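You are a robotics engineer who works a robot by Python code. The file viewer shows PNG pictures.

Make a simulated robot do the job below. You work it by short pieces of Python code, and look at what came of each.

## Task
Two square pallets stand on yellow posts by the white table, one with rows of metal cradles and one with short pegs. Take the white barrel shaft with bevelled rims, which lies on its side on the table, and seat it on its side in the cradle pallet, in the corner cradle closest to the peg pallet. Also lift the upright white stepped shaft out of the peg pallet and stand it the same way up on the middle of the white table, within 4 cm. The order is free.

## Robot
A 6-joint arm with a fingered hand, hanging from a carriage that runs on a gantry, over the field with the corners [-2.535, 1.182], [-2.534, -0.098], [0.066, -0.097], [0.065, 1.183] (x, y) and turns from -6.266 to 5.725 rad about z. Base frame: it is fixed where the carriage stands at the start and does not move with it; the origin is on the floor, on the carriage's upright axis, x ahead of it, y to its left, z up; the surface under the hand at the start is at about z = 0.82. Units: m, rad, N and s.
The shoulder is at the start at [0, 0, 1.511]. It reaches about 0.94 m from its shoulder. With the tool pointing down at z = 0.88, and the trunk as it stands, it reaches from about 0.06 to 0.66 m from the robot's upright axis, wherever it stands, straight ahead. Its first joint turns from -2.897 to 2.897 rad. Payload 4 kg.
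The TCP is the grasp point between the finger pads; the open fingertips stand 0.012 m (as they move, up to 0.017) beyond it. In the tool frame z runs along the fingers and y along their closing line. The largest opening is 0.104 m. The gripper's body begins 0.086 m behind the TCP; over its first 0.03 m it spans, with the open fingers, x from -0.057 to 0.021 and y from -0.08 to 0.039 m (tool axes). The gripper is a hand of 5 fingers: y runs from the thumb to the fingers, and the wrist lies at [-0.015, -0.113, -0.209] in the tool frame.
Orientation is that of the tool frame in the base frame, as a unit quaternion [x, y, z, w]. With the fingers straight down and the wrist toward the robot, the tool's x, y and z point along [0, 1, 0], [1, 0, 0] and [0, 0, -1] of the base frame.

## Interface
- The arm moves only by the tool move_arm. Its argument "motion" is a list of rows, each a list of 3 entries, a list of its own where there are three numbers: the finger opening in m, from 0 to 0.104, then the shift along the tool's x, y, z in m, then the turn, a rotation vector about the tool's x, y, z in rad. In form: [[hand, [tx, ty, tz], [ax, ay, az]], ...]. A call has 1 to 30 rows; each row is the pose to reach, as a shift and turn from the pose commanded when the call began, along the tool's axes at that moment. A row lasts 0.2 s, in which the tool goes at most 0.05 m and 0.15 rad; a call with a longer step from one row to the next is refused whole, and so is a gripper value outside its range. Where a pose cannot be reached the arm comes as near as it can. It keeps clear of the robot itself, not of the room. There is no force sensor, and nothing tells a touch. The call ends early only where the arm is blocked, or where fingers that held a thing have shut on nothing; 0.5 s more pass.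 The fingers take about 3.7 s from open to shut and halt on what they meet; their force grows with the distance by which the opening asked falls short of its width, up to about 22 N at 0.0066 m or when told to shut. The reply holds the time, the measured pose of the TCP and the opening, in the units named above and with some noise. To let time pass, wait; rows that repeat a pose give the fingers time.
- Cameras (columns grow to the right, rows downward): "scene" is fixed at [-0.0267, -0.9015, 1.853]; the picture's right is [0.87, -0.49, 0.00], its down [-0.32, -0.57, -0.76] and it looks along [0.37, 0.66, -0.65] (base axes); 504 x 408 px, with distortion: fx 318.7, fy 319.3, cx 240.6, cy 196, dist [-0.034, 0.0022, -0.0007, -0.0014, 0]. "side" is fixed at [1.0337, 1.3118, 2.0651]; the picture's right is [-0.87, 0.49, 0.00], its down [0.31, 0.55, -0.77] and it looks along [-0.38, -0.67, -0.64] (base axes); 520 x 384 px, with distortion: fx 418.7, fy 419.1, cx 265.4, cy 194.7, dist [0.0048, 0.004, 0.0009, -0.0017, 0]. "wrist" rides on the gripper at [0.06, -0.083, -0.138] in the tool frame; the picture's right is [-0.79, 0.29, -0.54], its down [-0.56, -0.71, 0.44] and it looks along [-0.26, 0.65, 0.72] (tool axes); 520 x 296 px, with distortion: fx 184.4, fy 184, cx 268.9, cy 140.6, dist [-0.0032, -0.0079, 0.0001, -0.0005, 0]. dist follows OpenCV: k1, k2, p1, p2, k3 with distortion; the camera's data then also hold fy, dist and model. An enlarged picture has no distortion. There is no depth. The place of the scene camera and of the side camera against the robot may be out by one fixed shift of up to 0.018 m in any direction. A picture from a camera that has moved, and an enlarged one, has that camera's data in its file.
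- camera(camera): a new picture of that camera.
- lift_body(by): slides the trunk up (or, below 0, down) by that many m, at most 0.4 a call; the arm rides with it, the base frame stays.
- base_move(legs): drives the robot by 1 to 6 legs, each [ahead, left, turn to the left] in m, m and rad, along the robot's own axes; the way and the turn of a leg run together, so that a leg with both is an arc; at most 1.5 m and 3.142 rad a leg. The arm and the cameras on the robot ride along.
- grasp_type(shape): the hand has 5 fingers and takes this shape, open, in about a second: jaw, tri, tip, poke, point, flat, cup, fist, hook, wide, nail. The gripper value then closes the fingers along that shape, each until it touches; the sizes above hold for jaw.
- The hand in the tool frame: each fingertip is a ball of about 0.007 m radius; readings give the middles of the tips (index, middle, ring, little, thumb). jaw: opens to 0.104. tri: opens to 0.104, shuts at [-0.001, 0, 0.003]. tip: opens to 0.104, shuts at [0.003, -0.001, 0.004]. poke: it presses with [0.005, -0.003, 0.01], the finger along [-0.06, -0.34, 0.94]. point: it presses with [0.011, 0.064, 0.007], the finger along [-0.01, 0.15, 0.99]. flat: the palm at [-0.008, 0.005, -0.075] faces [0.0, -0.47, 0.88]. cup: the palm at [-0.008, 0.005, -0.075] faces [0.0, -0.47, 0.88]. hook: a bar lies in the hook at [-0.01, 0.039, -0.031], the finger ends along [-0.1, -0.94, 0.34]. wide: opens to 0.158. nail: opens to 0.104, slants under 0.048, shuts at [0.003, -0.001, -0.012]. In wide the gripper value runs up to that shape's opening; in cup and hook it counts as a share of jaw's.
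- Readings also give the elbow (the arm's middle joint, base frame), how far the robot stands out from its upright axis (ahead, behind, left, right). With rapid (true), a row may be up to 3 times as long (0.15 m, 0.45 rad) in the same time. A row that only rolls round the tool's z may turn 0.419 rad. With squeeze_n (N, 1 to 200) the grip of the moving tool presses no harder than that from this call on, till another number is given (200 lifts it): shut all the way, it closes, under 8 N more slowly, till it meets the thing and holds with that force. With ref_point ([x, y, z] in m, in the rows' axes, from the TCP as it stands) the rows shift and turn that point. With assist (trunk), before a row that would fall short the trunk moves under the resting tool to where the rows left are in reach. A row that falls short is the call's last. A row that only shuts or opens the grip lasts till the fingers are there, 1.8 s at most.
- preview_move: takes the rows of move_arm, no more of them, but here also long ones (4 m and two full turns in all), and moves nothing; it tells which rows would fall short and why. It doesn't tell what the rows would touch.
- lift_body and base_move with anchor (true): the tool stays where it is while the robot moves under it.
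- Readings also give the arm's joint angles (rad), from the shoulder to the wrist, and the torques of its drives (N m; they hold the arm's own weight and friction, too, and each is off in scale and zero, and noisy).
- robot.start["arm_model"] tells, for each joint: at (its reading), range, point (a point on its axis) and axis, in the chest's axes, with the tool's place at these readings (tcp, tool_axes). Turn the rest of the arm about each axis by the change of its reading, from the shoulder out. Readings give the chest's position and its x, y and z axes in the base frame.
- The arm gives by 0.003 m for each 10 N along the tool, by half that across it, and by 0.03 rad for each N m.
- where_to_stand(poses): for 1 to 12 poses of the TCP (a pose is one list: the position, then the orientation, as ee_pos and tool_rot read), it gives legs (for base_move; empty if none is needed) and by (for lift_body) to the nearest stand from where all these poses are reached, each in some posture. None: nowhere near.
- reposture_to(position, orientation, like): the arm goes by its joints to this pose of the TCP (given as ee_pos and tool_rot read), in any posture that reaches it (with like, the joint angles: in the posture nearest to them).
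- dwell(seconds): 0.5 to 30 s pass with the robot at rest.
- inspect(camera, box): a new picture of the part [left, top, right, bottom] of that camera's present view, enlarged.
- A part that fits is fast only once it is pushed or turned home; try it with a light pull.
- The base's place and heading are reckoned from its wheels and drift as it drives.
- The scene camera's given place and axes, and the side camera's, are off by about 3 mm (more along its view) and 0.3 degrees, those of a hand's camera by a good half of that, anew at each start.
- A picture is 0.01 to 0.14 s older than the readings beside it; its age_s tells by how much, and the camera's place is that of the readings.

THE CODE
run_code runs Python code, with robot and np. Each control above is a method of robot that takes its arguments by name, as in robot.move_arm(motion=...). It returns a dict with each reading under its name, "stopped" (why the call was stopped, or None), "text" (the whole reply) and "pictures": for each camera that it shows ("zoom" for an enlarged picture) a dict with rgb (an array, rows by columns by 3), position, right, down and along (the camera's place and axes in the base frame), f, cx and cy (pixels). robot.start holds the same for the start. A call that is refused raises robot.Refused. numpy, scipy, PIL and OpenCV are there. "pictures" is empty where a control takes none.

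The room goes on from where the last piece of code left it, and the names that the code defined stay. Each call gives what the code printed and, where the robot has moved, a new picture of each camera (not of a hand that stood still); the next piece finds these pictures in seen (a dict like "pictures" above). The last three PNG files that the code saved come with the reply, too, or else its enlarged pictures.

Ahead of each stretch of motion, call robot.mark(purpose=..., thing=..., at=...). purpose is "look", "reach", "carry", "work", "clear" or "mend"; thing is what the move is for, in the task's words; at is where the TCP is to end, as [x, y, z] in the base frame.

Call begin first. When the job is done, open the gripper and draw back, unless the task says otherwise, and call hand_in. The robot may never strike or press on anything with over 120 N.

Request:
begin()

```text
The code runs in /workdir/runs/start0.
t: 0.0
ee_pos: [0.4496, 0.1663, 1.186]
tool_rot: [0.707, 0.707, -0.001, -0.001]
gripper_width: 0.1039
shape: jaw
fingertips: [[0.0107, 0.0588, 0.003], [-0.0101, 0.0592, 0.0042], [-0.0314, 0.0586, -0.0002], [-0.0555, 0.0557, -0.0182], [0.0008, -0.0587, 0.0017]]
joint angles: [-0.312, 0.314, 0.0, 2.197, -0.538, -1.937, 0.761]
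joint torques: [0.32, 15.26, 0.26, 6.56, 0.36, 0.64, 0.06]
elbow: [0.1461, 0.0479, 1.1638]
trunk travel left (down, up): [-0.461, 0.137]
robot x, y, heading: [-0.0005, 0.0, -0.001]
stands out: [0.526, 0.094, 0.244, 0.094]
chest position: [0.0007, 0.0004, 1.511]
chest axes: [[1.0, 0.0, 0.0], [0.0, 1.0, 0.0], [0.0, 0.0, 1.0]]
at 0 s; pictures: scene, wrist, side
```

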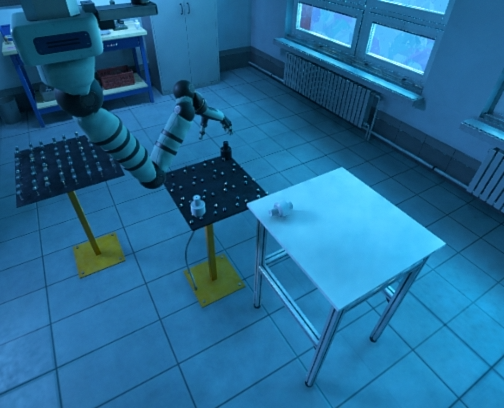

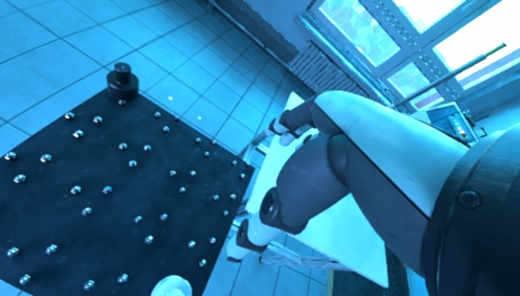

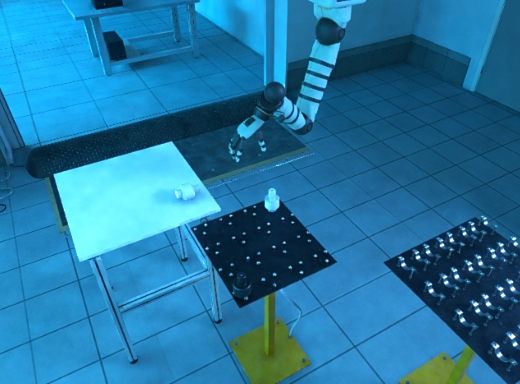

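```python
import cv2, json
from PIL import Image
print(robot.start.keys())
print(robot.start['arm_model'])
for k,v in robot.start['pictures'].items():
    print(k,{a:b for a,b in v.items() if a!='rgb'})
def zoom(cam,box,name=None):
    r=robot.inspect(camera=cam,box=box)
    p=r['pictures']['zoom']
    if name: Image.fromarray(p['rgb']).save(name)
    return p
z1=zoom('scene',[250,180,320,236],'z1.png')
z2=zoom('scene',[165,180,235,236],'z2.png')
z3=zoom('scene',[5,120,135,220],'z3.png')
print({a:b for a,b in z1.items() if a!='rgb'}, z1['rgb'].shape)
```

```text
dict_keys(['stopped', 'text', 't', 'ee_pos', 'tool_rot', 'gripper_width', 'shape', 'fingertips', 'joint angles', 'joint torques', 'elbow', 'trunk travel left (down, up)', 'robot x, y, heading', 'stands out', 'chest position', 'chest axes', 'pictures', 'arm_model'])
{'at': [-0.31189, 0.31416, 0.0, 2.19667, -0.53791, -1.93732, 0.76027], 'range': [[-2.86234, 2.86234], [-1.15192, 2.16421], [0.0, 0.0], [0.03491, 2.56563], [-1.46608, 1.46608], [-2.00713, 2.00713], [-3.00197, 3.00197]], 'point': [[0.0, 0.0, 0.1028], [0.0, 0.0, 0.0], [0.0332, 0.0107, -0.1072], [0.1445, 0.0466, -0.3459], [0.3114, 0.1004, -0.1694], [0.3368, 0.1507, -0.1152], [0.3789, 0.1507, -0.1711]], 'axis': [[0.0, 0.0, -1.0], [0.3069, -0.9517, 0.0], [0.0, 0.0, 0.0], [0.3069, -0.9517, 0.0], [0.7686, 0.2479, -0.5897], [0.5511, -0.7246, 0.4137], [0.6012, 0.001, -0.7991]], 'slides': [False, False, False, False, False, False, False], 'tcp': [0.4501, 0.1659, -0.3245], 'tool_axes': [[-0.0006, 1.0, 0.0008], [1.0, 0.0006, -0.0008], [-0.0008, 0.0008, -1.0]]}
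scene {'position': array([-0.0267, -0.9015,  1.853 ]), 'right': array([ 0.8723, -0.489 ,  0.    ]), 'down': array([-0.3193, -0.5695, -0.7574]), 'along': array([ 0.3704,  0.6607, -0.6529]), 'f': 318.7, 'cx': 240.6, 'cy': 196.0, 'fy': 319.3, 'dist': array([-0.034 ,  0.0022, -0.0007, -0.0014,  0.    ]), 'model': 'radial', 'age_s': 0.094}
wrist {'position': array([0.3667, 0.2249, 1.3255]), 'right': array([ 0.2905, -0.7881,  0.5427]), 'down': array([-0.7055, -0.5596, -0.4349]), 'along': array([ 0.6465, -0.2565, -0.7185]), 'f': 184.4, 'cx': 268.9, 'cy': 140.6, 'fy': 184.0, 'dist': array([-0.0032, -0.0079,  0.0001, -0.0005,  0.    ]), 'model': 'radial', 'age_s': 0.086}
side {'position': array([1.0337, 1.3118, 2.0651]), 'right': array([-0.8707,  0.4917,  0.    ]), 'down': array([ 0.3134,  0.5549, -0.7706]), 'along': array([-0.3789, -0.671 , -0.6373]), 'f': 418.7, 'cx': 265.4, 'cy': 194.7, 'fy': 419.1, 'dist': array([ 0.0048,  0.004 ,  0.0009, -0.0017,  0.    ]), 'model': 'radial', 'age_s': 0.102}
{'position': array([-0.0267, -0.9015,  1.853 ]), 'right': array([ 0.8723, -0.489 ,  0.    ]), 'down': array([-0.3193, -0.5695, -0.7574]), 'along': array([ 0.3704,  0.6607, -0.6529]), 'f': 2284.7, 'cx': -67.7, 'cy': 117.7, 'age_s': 0.094} (408, 504, 3)
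at 0 s; pictures: z1.png, z2.png, z3.png
```

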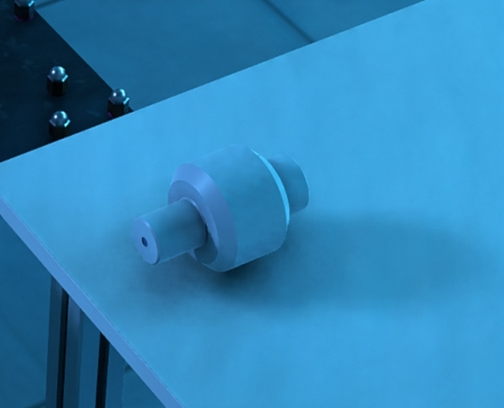

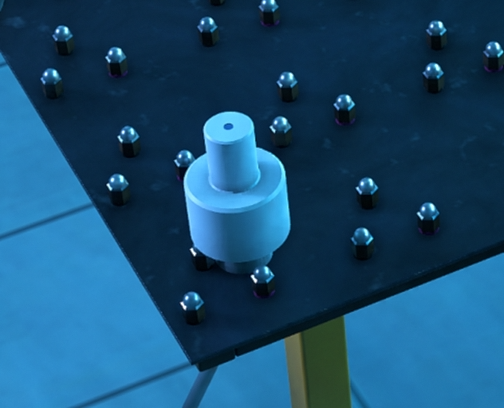

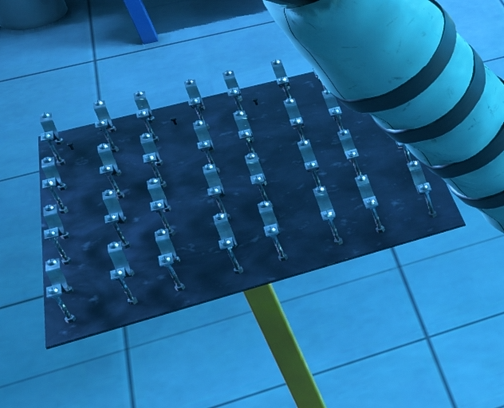

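```python
s1=zoom('side',[155,170,215,214],'s1.png')
s2=zoom('side',[242,178,302,222],'s2.png')
s3=zoom('side',[375,200,520,307],'s3.png')
```

```text
at 0 s; pictures: s1.png, s2.png, s3.png
```

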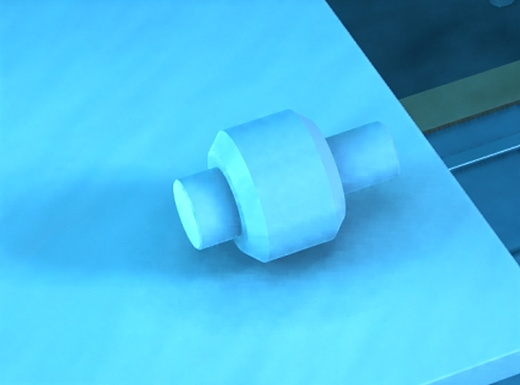

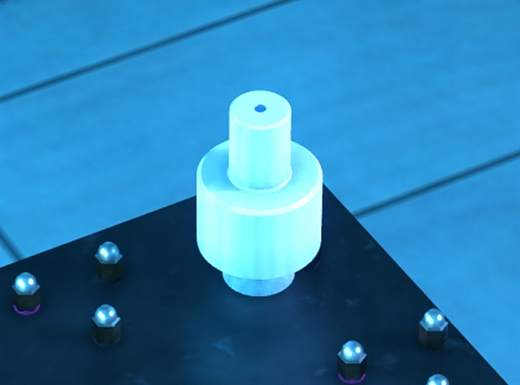

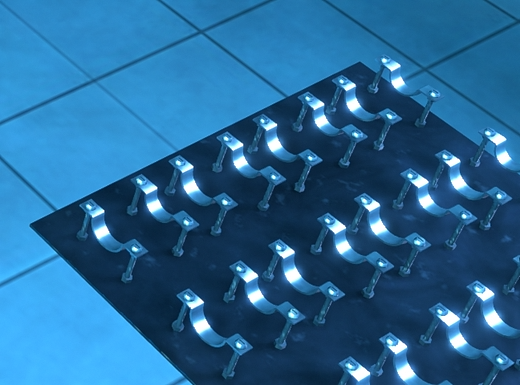

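```python
from scipy.spatial.transform import Rotation as Rot
from scipy.optimize import least_squares
def ray(p,uv):
    fx=p['f']; fy=p.get('fy',fx)
    K=np.array([[fx,0,p['cx']],[0,fy,p['cy']],[0,0,1]])
    d=np.array(p.get('dist',np.zeros(5)),float)
    xy=cv2.undistortPoints(np.array([[uv]],float),K,d)[0,0]
    v=xy[0]*np.array(p['right'])+xy[1]*np.array(p['down'])+np.array(p['along'])
    return np.array(p['position']),v/np.linalg.norm(v)
def proj(p,X):
    X=np.atleast_2d(X)-p['position']
    C=np.stack([X@p['right'],X@p['down'],X@p['along']],1)
    fx=p['f']; fy=p.get('fy',fx)
    K=np.array([[fx,0,p['cx']],[0,fy,p['cy']],[0,0,1]])
    d=np.array(p.get('dist',np.zeros(5)),float)
    return cv2.projectPoints(C,np.zeros(3),np.zeros(3),K,d)[0][:,0]
def onz(p,uv,z):
    o,v=ray(p,uv); return o+v*(z-o[2])/v[2]
def tri(*obs):
    A=np.zeros((3,3));b=np.zeros(3);R=[]
    for p,uv in obs:
        o,v=ray(p,uv);M=np.eye(3)-np.outer(v,v);A+=M;b+=M@o;R.append((o,M))
    X=np.linalg.solve(A,b)
    return X,[float(np.linalg.norm(M@(X-o))) for o,M in R]
np.set_printoptions(precision=4,suppress=True,linewidth=150)
P0=robot.start['pictures']
print('stepped top',tri((z2,(228.5,126.5)),(s2,(260,108))))
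SC,SI=P0['scene'],P0['side']
for n,a,b in [('tab1',(247,204),(220,209)),('tab2',(343,167),(77,260)),('tab3',(445,243),(54,174)),('tab4',(336,309),(171,141))]:
    print(n,tri((SC,a),(SI,b)))
print('cradle corner',tri((z3,(465,225)),(s3,(360,62))))
print(onz(z3,(465,225),.82),onz(z3,(47,347),.82),onz(z3,(38,137),.82),onz(s3,(360,62),.82),onz(s3,(30,224),.82))
for uv in [(190,229),(279,200),(337,262),(241,306)]: print(onz(SI,uv,.82))
s4=zoom('side',[380,240,440,284],'s4.png')
s5=zoom('side',[455,205,515,249],'s5.png')
z4=zoom('scene',[75,140,130,185],'z4.png')
```

```text
stepped top (array([0.3222, 0.112 , 0.9368]), [0.00118226466950826, 0.00118226466950831])
tab1 (array([0.5354, 0.0355, 0.8631]), [0.0025495401180645866, 0.0025495401180645316])
tab2 (array([1.1275, 0.0368, 0.8655]), [0.0015172635503112879, 0.0015172635503112274])
tab3 (array([ 1.1195, -0.5734,  0.8696]), [0.0012564495445207375, 0.0012564495445211085])
tab4 (array([ 0.534 , -0.5742,  0.8698]), [0.00683701921880335, 0.006837019218803317])
cradle corner (array([-0.0322,  0.6408,  0.9496]), [0.183108514128922, 0.18310851412892198])
[0.0987 0.598  0.82  ] [-0.4255  0.599   0.82  ] [-0.429  1.156  0.82 ] [-0.4338  0.5871  0.82  ] [0.0951 0.5874 0.82  ]
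[0.684  0.0422 0.82  ]
[0.2578 0.0648 0.82  ]
[0.2523 0.4974 0.82  ]
[0.671  0.4946 0.82  ]
at 0 s; pictures: s4.png, s5.png, z4.png
```

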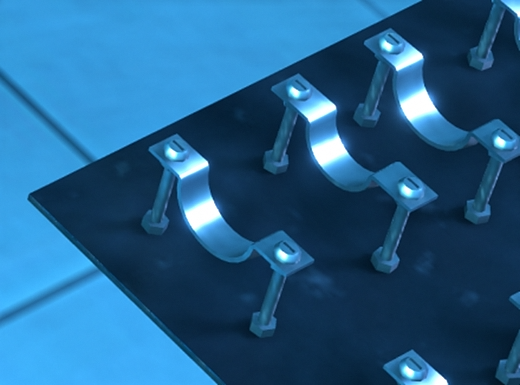

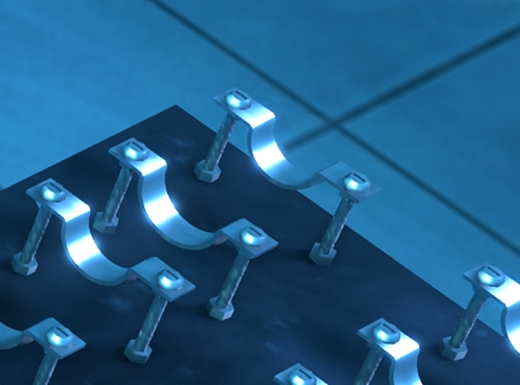

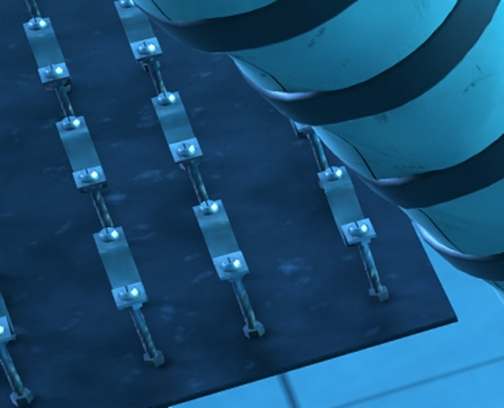

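```python
pairs=[((357,229),(175,150)),((333,174),(286,252)),((232,265),(298,89)),((209,208),(409,187)),((129,293),(390,44)),((110,235),(503,138))]
for a,b in pairs: print(tri((z4,a),(s4,b)))
print('foot',tri((z4,(378,293)),(s4,(155,224))),tri((z4,(254,330)),(s4,(275,163))))
print('corner',tri((z4,(457,319)),(s4,(28,194))))
print('corner',tri((z3,(47,347)),(s5,(176,105))))
print('pegcorner',tri((z2,(193,364)),(s2,(322,183))))
# table corners
tz=[];ts=[]
for a in [(247,204),(343,167),(445,243),(336,309)]:
    tz.append(zoom('scene',[a[0]-21,a[1]-17,a[0]+21,a[1]+17]))
for a in [(220,209),(77,260),(54,174),(171,141)]:
    ts.append(zoom('side',[a[0]-23,a[1]-17,a[0]+23,a[1]+17]))
Image.fromarray(np.vstack([np.hstack([tz[0]['rgb'],tz[1]['rgb']]),np.hstack([tz[2]['rgb'],tz[3]['rgb']])])).save('tz.png')
Image.fromarray(np.vstack([np.hstack([ts[0]['rgb'],ts[1]['rgb']]),np.hstack([ts[2]['rgb'],ts[3]['rgb']])])).save('ts.png')
print(tz[0]['rgb'].shape,ts[0]['rgb'].shape)
```

```text
(array([0.0637, 0.6323, 0.8767]), [0.0011692938800567517, 0.0011692938800568636])
(array([0.0637, 0.6984, 0.8765]), [0.0008067441879754919, 0.0008067441879757114])
(array([-0.0082,  0.6321,  0.8767]), [0.00016386372512341104, 0.00016386372512329863])
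(array([-0.0085,  0.6978,  0.8767]), [0.0005236872136963646, 0.0005236872136962743])
(array([-0.0645,  0.6323,  0.8768]), [0.0004470225014263921, 0.00044702250142654237])
(array([-0.0647,  0.6977,  0.877 ]), [3.9059138897929474e-05, 3.905913889791476e-05])
foot (array([0.064 , 0.6336, 0.8293]), [0.000983858713958534, 0.0009838587139585828]) (array([-0.0084,  0.633 ,  0.829 ]), [0.0005836823260581574, 0.0005836823260582441])
corner (array([0.0989, 0.5903, 0.8257]), [0.0005697151439818622, 0.0005697151439817733])
corner (array([-0.4241,  0.5906,  0.8269]), [0.0013453482406737187, 0.0013453482406739603])
pegcorner (array([0.2551, 0.0534, 0.8161]), [0.004622905832891224, 0.004622905832891149])
(408, 504, 3) (385, 520, 3)
at 0 s; pictures: tz.png, ts.png
```

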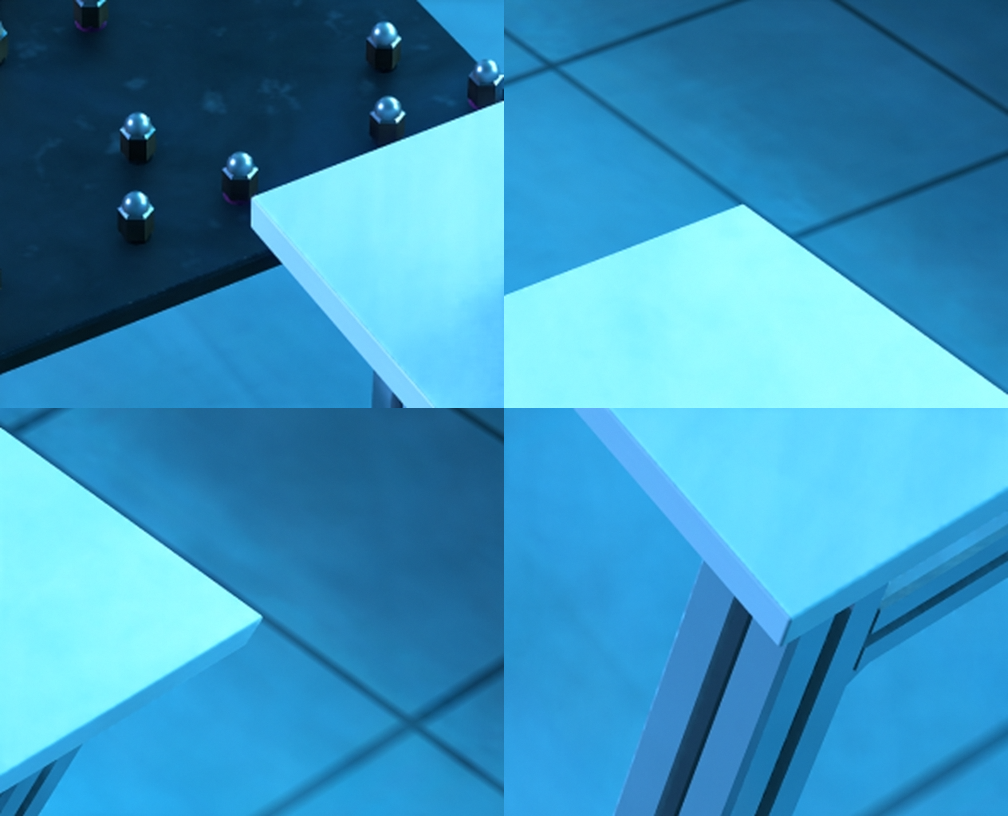

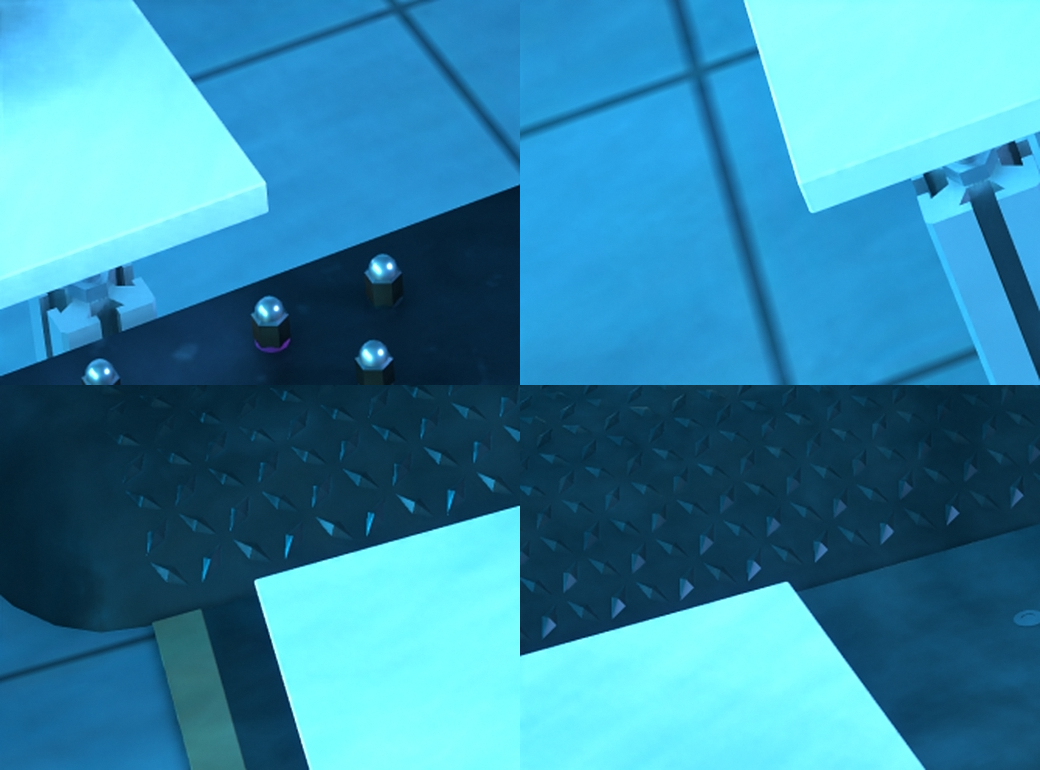

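```python
A=[(252,198),(743-504,205),(262,617-408),(791-504,619-408)]
B=[(265,182),(801-520,183),(255,580-385),(788-520,582-385)]
TC=[]
for i in range(4):
    X,e=tri((tz[i],A[i]),(ts[i],B[i]));TC.append(X);print(X,e)
TC=np.array(TC);print(TC.mean(0))
h1=zoom('scene',[188,100,243,144])
h2=zoom('side',[220,125,276,166])
def big(p,name,k=2):
    Image.fromarray(cv2.resize(p['rgb'],None,fx=k,fy=k,interpolation=cv2.INTER_CUBIC)).save(name)
def tips(r):
    R=Rot.from_quat(r['tool_rot']);return R.apply(np.array(r['fingertips']))+np.array(r['ee_pos'])
def overlay(p,pts,name,k=2,rad=2,circ=None):
    im=cv2.resize(p['rgb'],None,fx=k,fy=k,interpolation=cv2.INTER_CUBIC).copy()
    pts=np.atleast_2d(pts)
    for X,uv in zip(pts,proj(p,pts)):
        c=tuple(int(round(((x+.5)*k-.5)*16)) for x in np.clip(uv,-5000,5000))
        if circ:
            rr=circ*p['f']/((X-p['position'])@p['along'])*k
            cv2.circle(im,c,int(rr*16),(255,0,0),1,cv2.LINE_AA,4)
        else: cv2.circle(im,c,int(rad*16),(255,0,0),-1,cv2.LINE_AA,4)
    if name: Image.fromarray(im).save(name)
    return im
T=tips(robot.start);print(T)
overlay(h1,T,'h1.png',circ=.007);overlay(h2,T,'h2.png',circ=.007);
```

```text
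[0.5339 0.0348 0.8674] [0.0014793666207363362, 0.0014793666207362464]
[1.1204 0.0376 0.8671] [0.001450270088383836, 0.0014502700883836685]
[ 1.1221 -0.5763  0.8677] [0.0005942239209939875, 0.0005942239209936785]
[ 0.5358 -0.5782  0.8677] [0.00017208311847393754, 0.00017208311847386382]
[ 0.828  -0.2705  0.8675]
[[0.5084 0.177  1.1828]
 [0.5088 0.1562 1.1816]
 [0.5082 0.1349 1.186 ]
 [0.5054 0.1108 1.204 ]
 [0.3909 0.1671 1.1845]]
at 0 s; pictures: h1.png, h2.png
```

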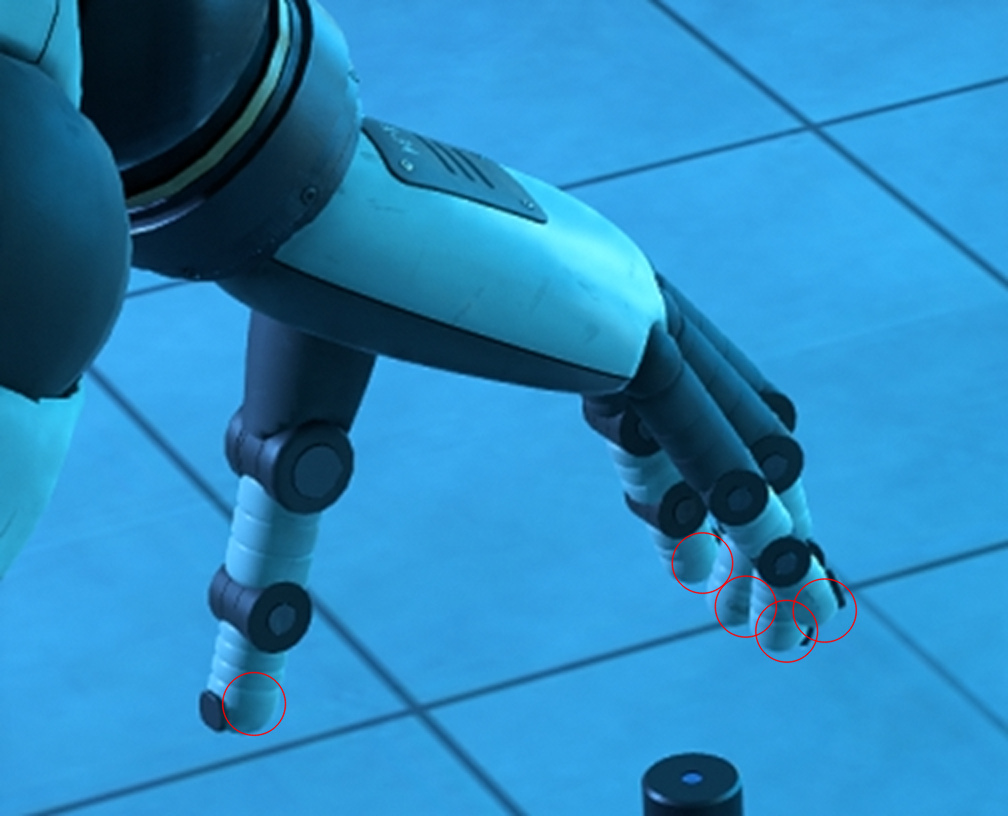

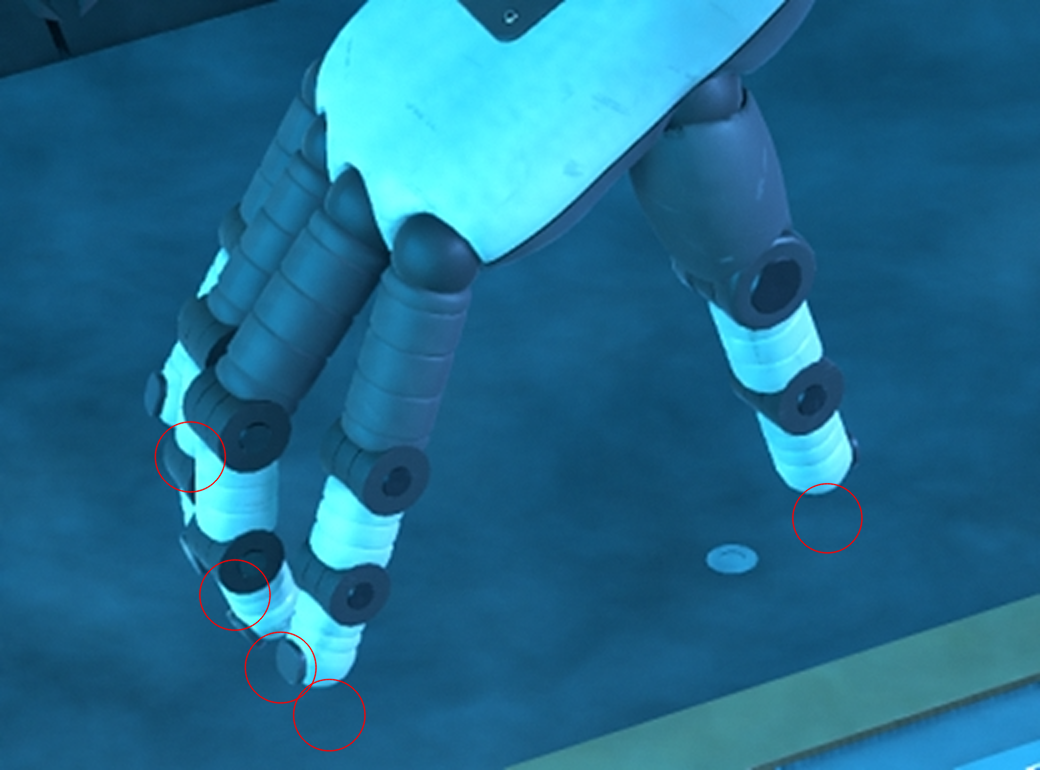

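```python
def hf(u,v,k=2): return ((u+.5)/k-.5,(v+.5)/k-.5)
Xt,e=tri((h1,hf(247,702)),(h2,hf(817,458)));print(Xt-T[4],e)
Xi,e=tri((h1,hf(695,555)),(h2,hf(321,652)));print(Xi-T[0],e)
w1=zoom('wrist',[70,50,190,130]);big(w1,'w1.png')
b1=zoom('scene',[205,133,255,173]);b2=zoom('side',[215,265,270,305])
big(b1,'b1.png');big(b2,'b2.png')
```

```text
[-0.0046 -0.0105  0.007 ] [0.0009099801613064357, 0.00090998016130661]
[-0.0047 -0.0091  0.0078] [0.001355912377060911, 0.00135591237706085]
at 0 s; pictures: w1.png, b1.png, b2.png
```

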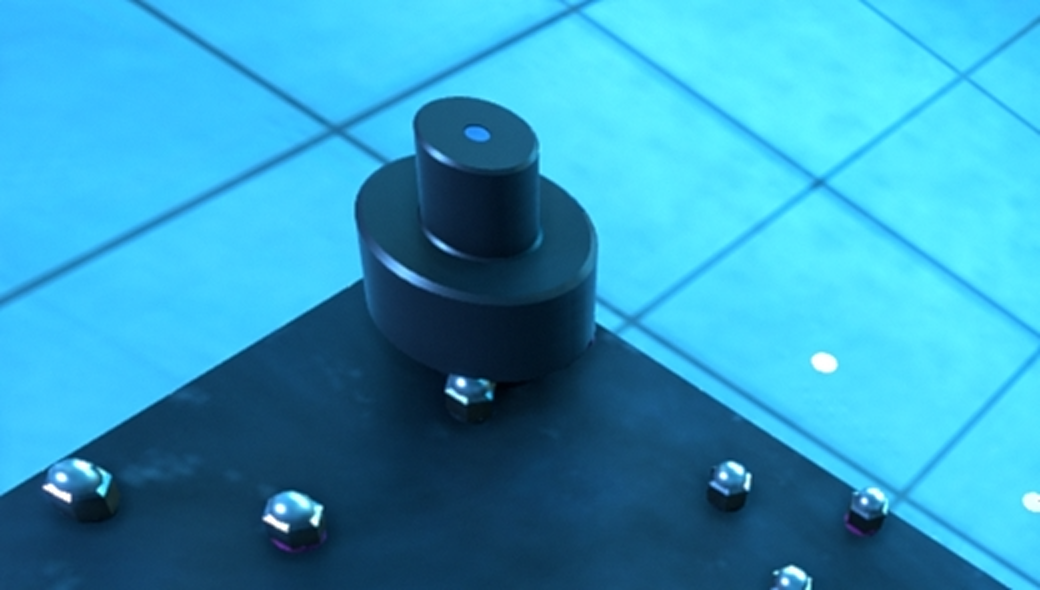

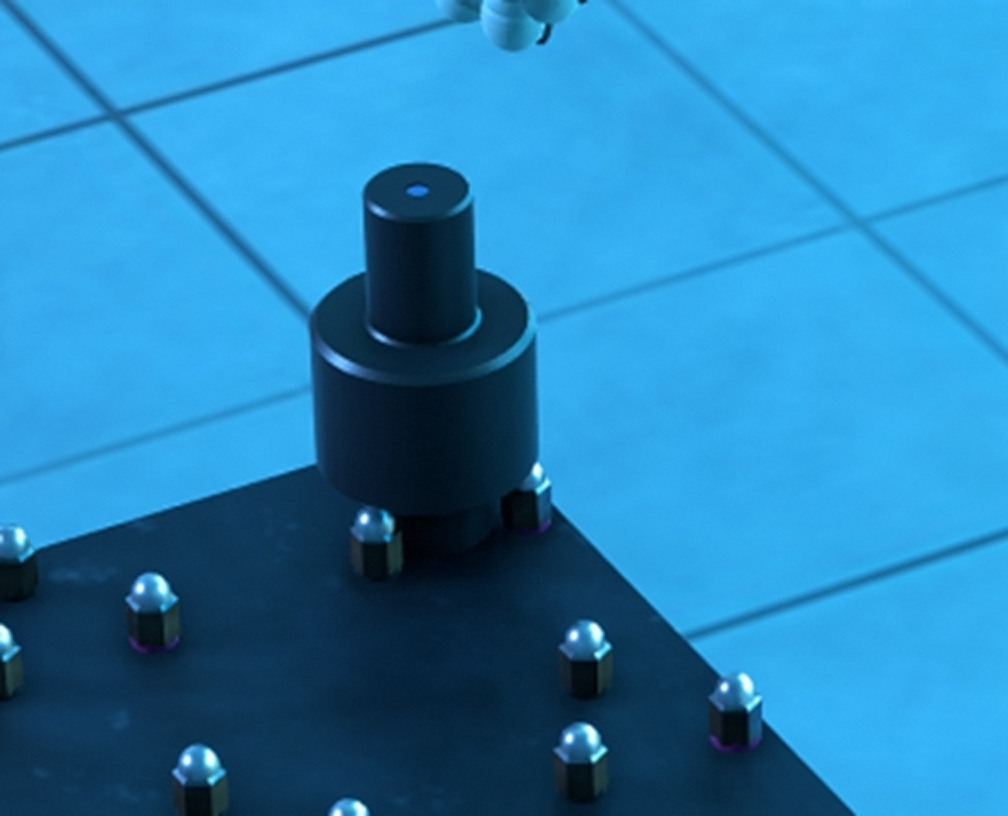

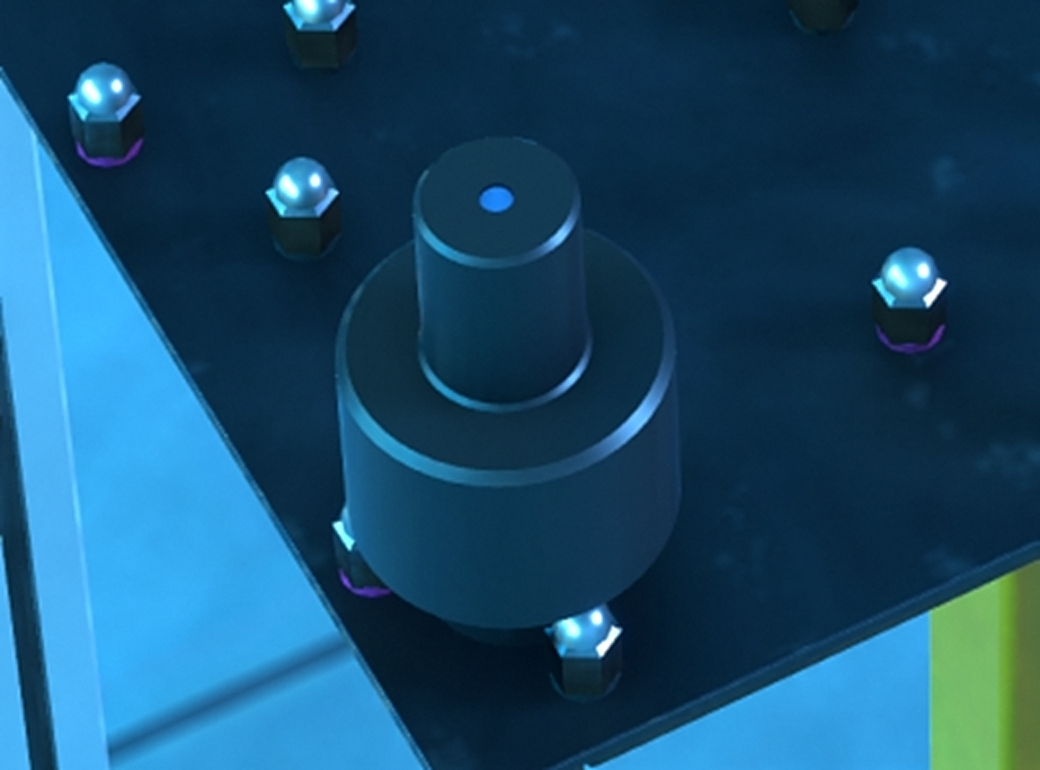

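```python
SH=np.array([-0.0046,-0.0098,0.0074])
Xb,e=tri((b1,hf(417.5,190)),(b2,hf(496,198.5)));print(Xb,e)
o,v=ray(w1,hf(477,133))
for X in (Xb,Xb-SH):
    d=X-o;print(d-v*(d@v))
z1=zoom('scene',[262,192,304,226]);s1=zoom('side',[163,176,209,210])
big(z1,'z1.png');big(s1,'s1.png')
```

```text
[0.6452 0.4598 0.9359] [0.0022279523237894194, 0.0022279523237894797]
[ 0.0003 -0.0027 -0.0014]
[-0.0014  0.0017  0.    ]
at 0 s; pictures: z1.png, s1.png
```

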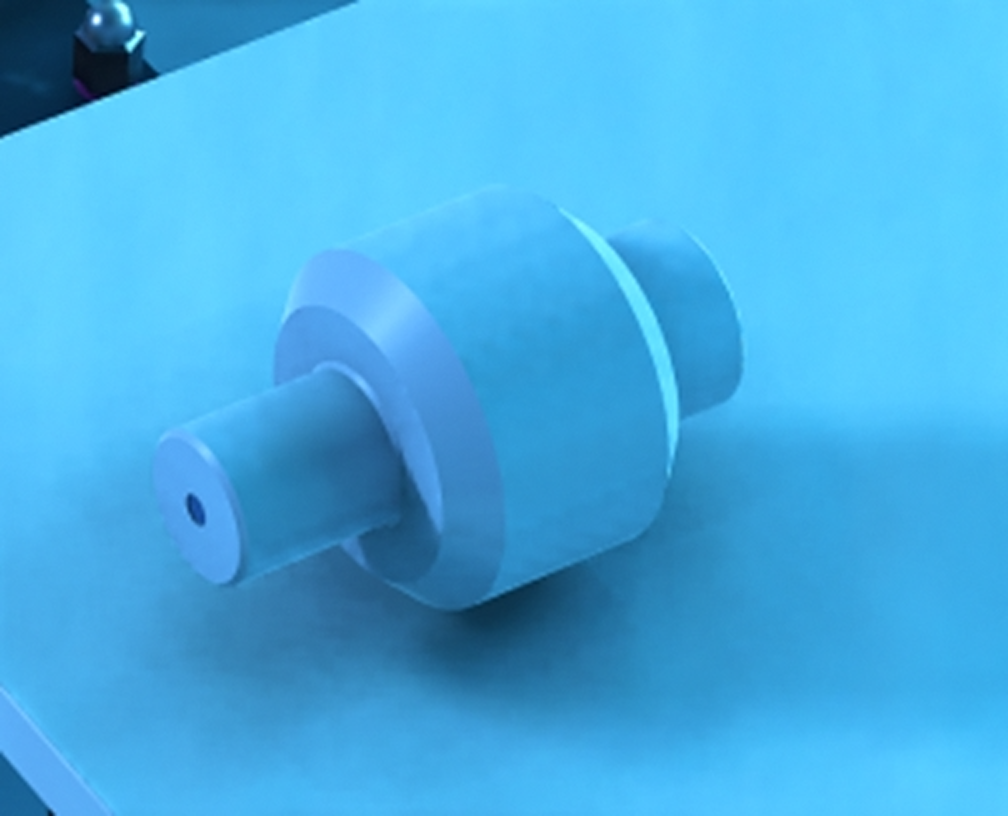

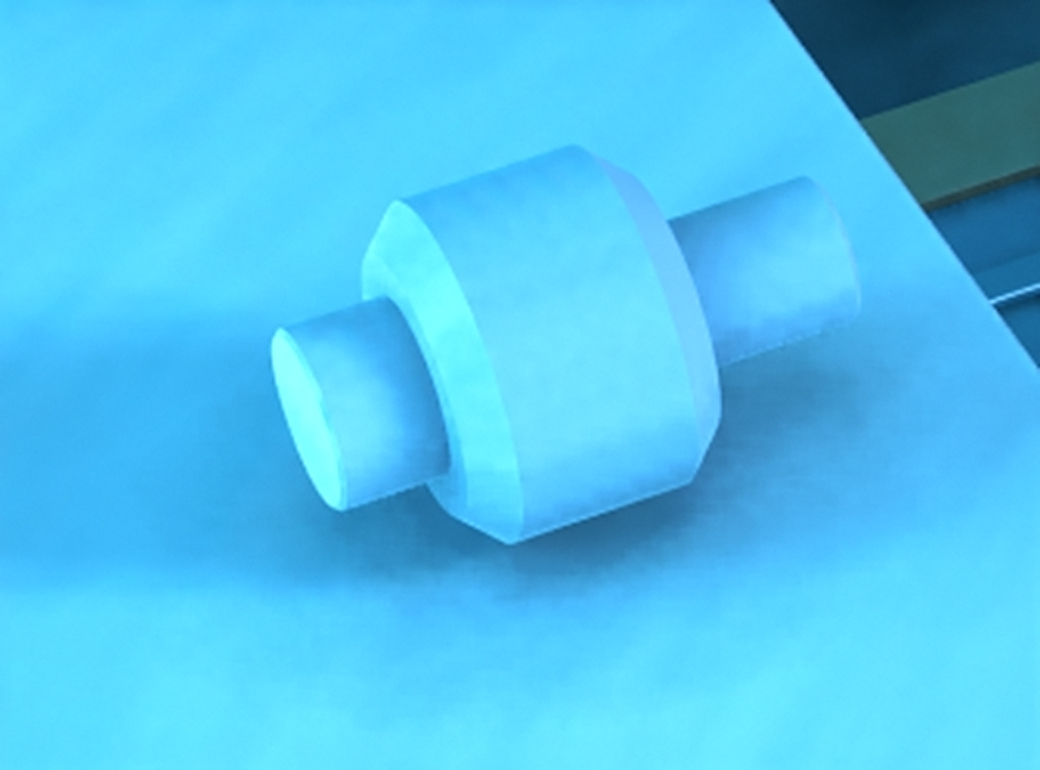

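```python
def circle(c,ax,r,n=240):
    ax=ax/np.linalg.norm(ax);a=np.cross(ax,[0,1,0.01]);a/=np.linalg.norm(a);b=np.cross(ax,a)
    t=np.linspace(0,2*np.pi,n);return c+r*(np.outer(np.cos(t),a)+np.outer(np.sin(t),b))
def dpoly(uv,pts):
    a=uv[:-1];d=uv[1:]-a;out=[]
    for q in pts:
        t=np.clip(((q-a)*d).sum(1)/((d*d).sum(1)+1e-12),0,1)
        e=q-(a+d*t[:,None]);n=np.linalg.norm(e,axis=1);i=n.argmin()
        out.append(n[i]*np.sign(d[i,0]*e[i,1]-d[i,1]*e[i,0]))
    return out
obs=[(z1,'A',[(340,249),(400,277),(440,325),(480,410),(505,500),(500,570),(470,605),(450,610)]),
(z1,'B',[(555,206),(600,255),(640,335),(665,420),(668,480),(650,527),(500,184)]),
(z1,'C',[(310,305),(276,360),(380,350),(420,430),(441,520),(420,578),(400,583)]),
(z1,'t',[(175,428),(215,455),(245,520),(228,587),(152,470)]),
(z1,'k',[(655,220),(700,245),(735,310),(743,355),(730,397)]),
(s1,'B',[(400,200),(440,250),(480,340),(510,440),(523,510),(511,544)]),
(s1,'A',[(577,145),(620,195),(660,275),(690,370),(700,440),(692,482)]),
(s1,'C',[(640,180),(680,250),(715,350),(721,410)]),
(s1,'k',[(281,328),(310,365),(340,450),(342,511),(300,455),(273,370)]),
(s1,'t',[(806,177),(840,220),(860,290),(855,320)])]
def axis(yaw,pit): return np.array([np.cos(yaw)*np.cos(pit),np.sin(yaw)*np.cos(pit),np.sin(pit)])
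def bcirc(x):
    c=x[:3];ax=axis(x[3],x[4]);R,h,b,rb,r1,L1,r2,L2=x[5:13]
    return {'A':circle(c-h*ax,ax,R),'B':circle(c+h*ax,ax,R),'C':circle(c-(h+b)*ax,ax,rb),'D':circle(c+(h+b)*ax,ax,rb),'t':circle(c-L1*ax,ax,r1),'k':circle(c+L2*ax,ax,r2)}
c0,_=tri((z1,hf(490,395)),(s1,hf(545,343)))
nrm=np.cross(ray(z1,hf(490,395))[1],ray(s1,hf(545,343))[1]);nrm/=np.linalg.norm(nrm);print(nrm)
def res(x):
    C=bcirc(x);r=[]
    for p,k,pts in obs:
        off=nrm*x[13]*(1 if p is z1 else -1)
        r+=dpoly(proj(p,C[k]+off),np.array([hf(*q) for q in pts]))
    return r
f=least_squares(res,np.r_[c0,0.1,0,.032,.017,.008,.024,.0125,.06,.015,.045,0],x_scale=.01)
XB=f.x;print(XB,np.std(f.fun))
def drawc(p,Cs,name,k=2):
    im=cv2.resize(p['rgb'],None,fx=k,fy=k,interpolation=cv2.INTER_CUBIC).copy()
    for C in Cs:
        uv=(proj(p,C)+.5)*k-.5
        cv2.polylines(im,[np.round(uv*16).astype(np.int32)],False,(255,0,0),1,cv2.LINE_AA,4)
    if name: Image.fromarray(im).save(name)
    return im
drawc(s1,[c-nrm*XB[13] for c in bcirc(XB).values()],'s1.png')
z2=zoom('scene',[176,188,218,222]);s2=zoom('side',[249,183,295,217])
big(z2,'z2.png');big(s2,'s2.png')
```

```text
[-0.8682  0.4385 -0.2323]
[ 0.6297 -0.1017  0.903   0.0017 -0.0022  0.035   0.0181  0.008   0.0267  0.0153  0.0599  0.0183  0.0472  0.0015] 0.8136347835668346
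at 0 s; pictures: s1.png, z2.png, s2.png
```

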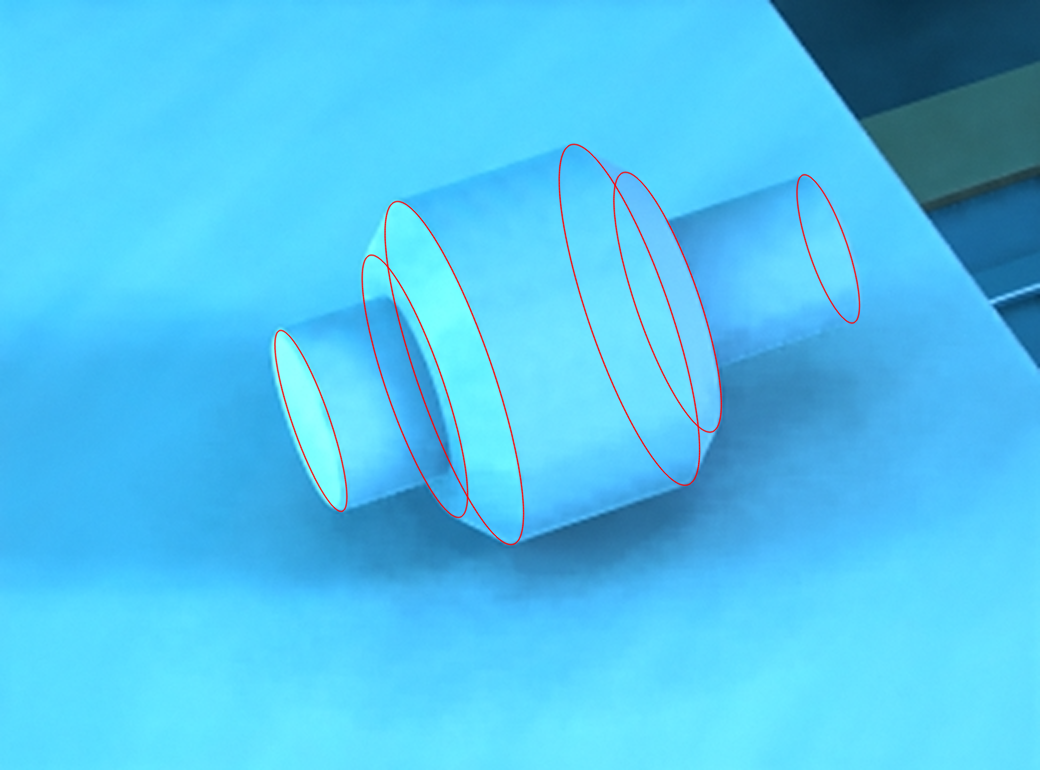

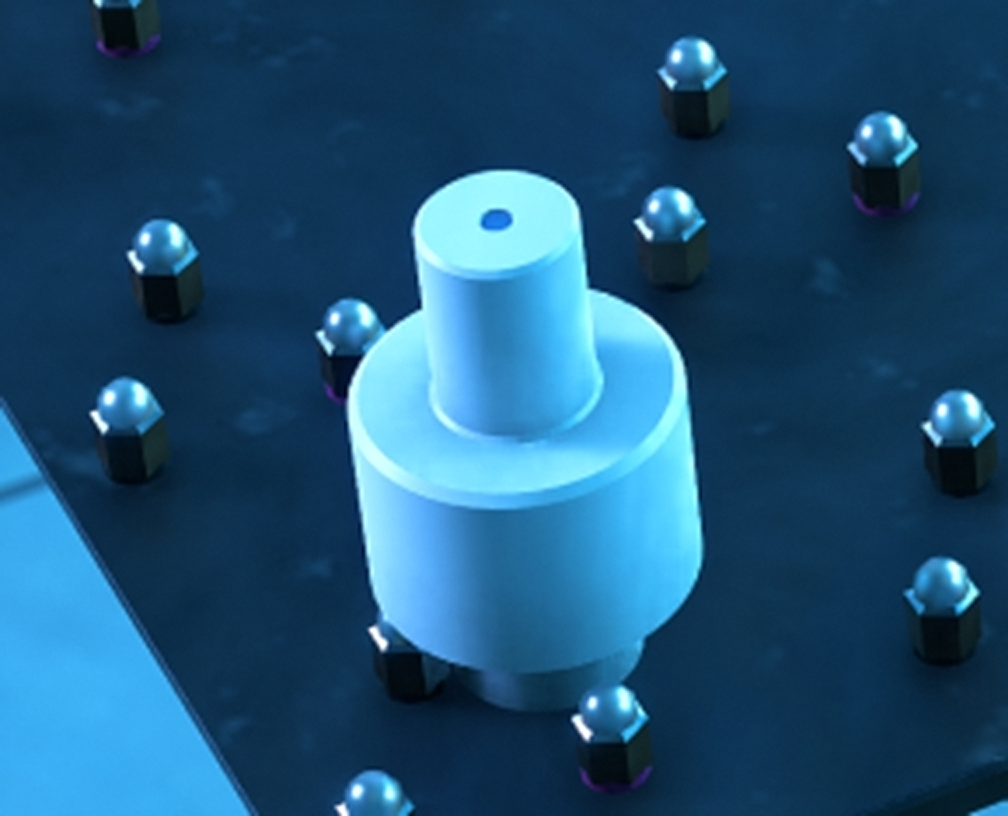

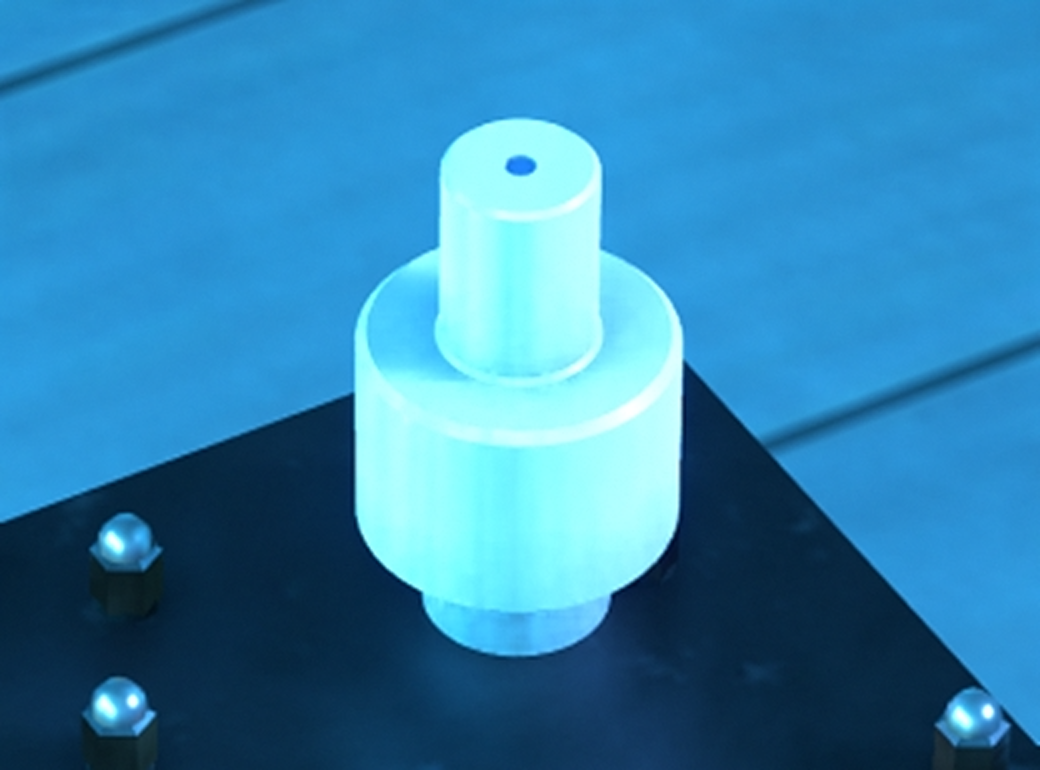

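```python
Xs,e=tri((z2,hf(496,219)),(s2,hf(520.5,165.5)));print(Xs,e)
obs2=[(z2,'top',[(414,230),(450,272),(500,279),(560,258),(581,222)]),
(z2,'sh',[(349,410),(390,474),(450,502),(510,508),(600,487),(670,432),(688,385)]),
(z2,'lo',[(371,590),(420,645),(480,668),(530,673),(600,660),(670,618),(702,555)]),
(z2,'bot',[(480,700),(535,711),(615,685),(642,645)]),
(s2,'top',[(440,172),(470,210),(520,221),(580,204),(602,170)]),
(s2,'sh',[(355,345),(400,413),(460,438),(520,446),(600,432),(660,393),(684,340)]),
(s2,'lo',[(356,515),(400,577),(460,603),(520,610),(590,600),(650,565),(681,505)]),
(s2,'bot',[(424,605),(460,645),(515,657),(575,645),(610,605)])]
n2=np.cross(ray(z2,hf(496,219))[1],ray(s2,hf(520,165))[1]);n2/=np.linalg.norm(n2)
def scirc(x,ax=np.array([0,0,1.])):
    c=x[:3];r1,R,r2,d1,d2,d3=x[3:9]
    return {'top':circle(c-.0015*ax,ax,r1),'sh':circle(c-d1*ax,ax,R),'lo':circle(c-d2*ax,ax,R),'bot':circle(c-d3*ax,ax,r2)}
def res2(x):
    C=scirc(x);r=[]
    for p,k,pts in obs2:
        off=n2*x[9]*(1 if p is z2 else -1)
        r+=dpoly(proj(p,C[k]+off),np.array([hf(*q) for q in pts]))
    r+=list(2*(proj(z2,x[:3]+n2*x[9])[0]-hf(496,219)))+list(2*(proj(s2,x[:3]-n2*x[9])[0]-hf(520.5,165.5)))
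    return r
f=least_squares(res2,np.r_[Xs,.015,.032,.018,.04,.085,.11,0],x_scale=.01);XS=f.x;print(XS,np.std(f.fun))
s4=zoom('side',[390,240,436,274]);big(s4,'s4.png')
z4=zoom('scene',[86,150,128,184]);big(z4,'z4.png')
```

```text
[0.3223 0.1123 0.9369] [0.0014052476638808172, 0.0014052476638807198]
[0.3223 0.1124 0.937  0.0152 0.0316 0.0184 0.0427 0.0848 0.1084 0.0013] 0.6137765319931453
at 0 s; pictures: s4.png, z4.png
```

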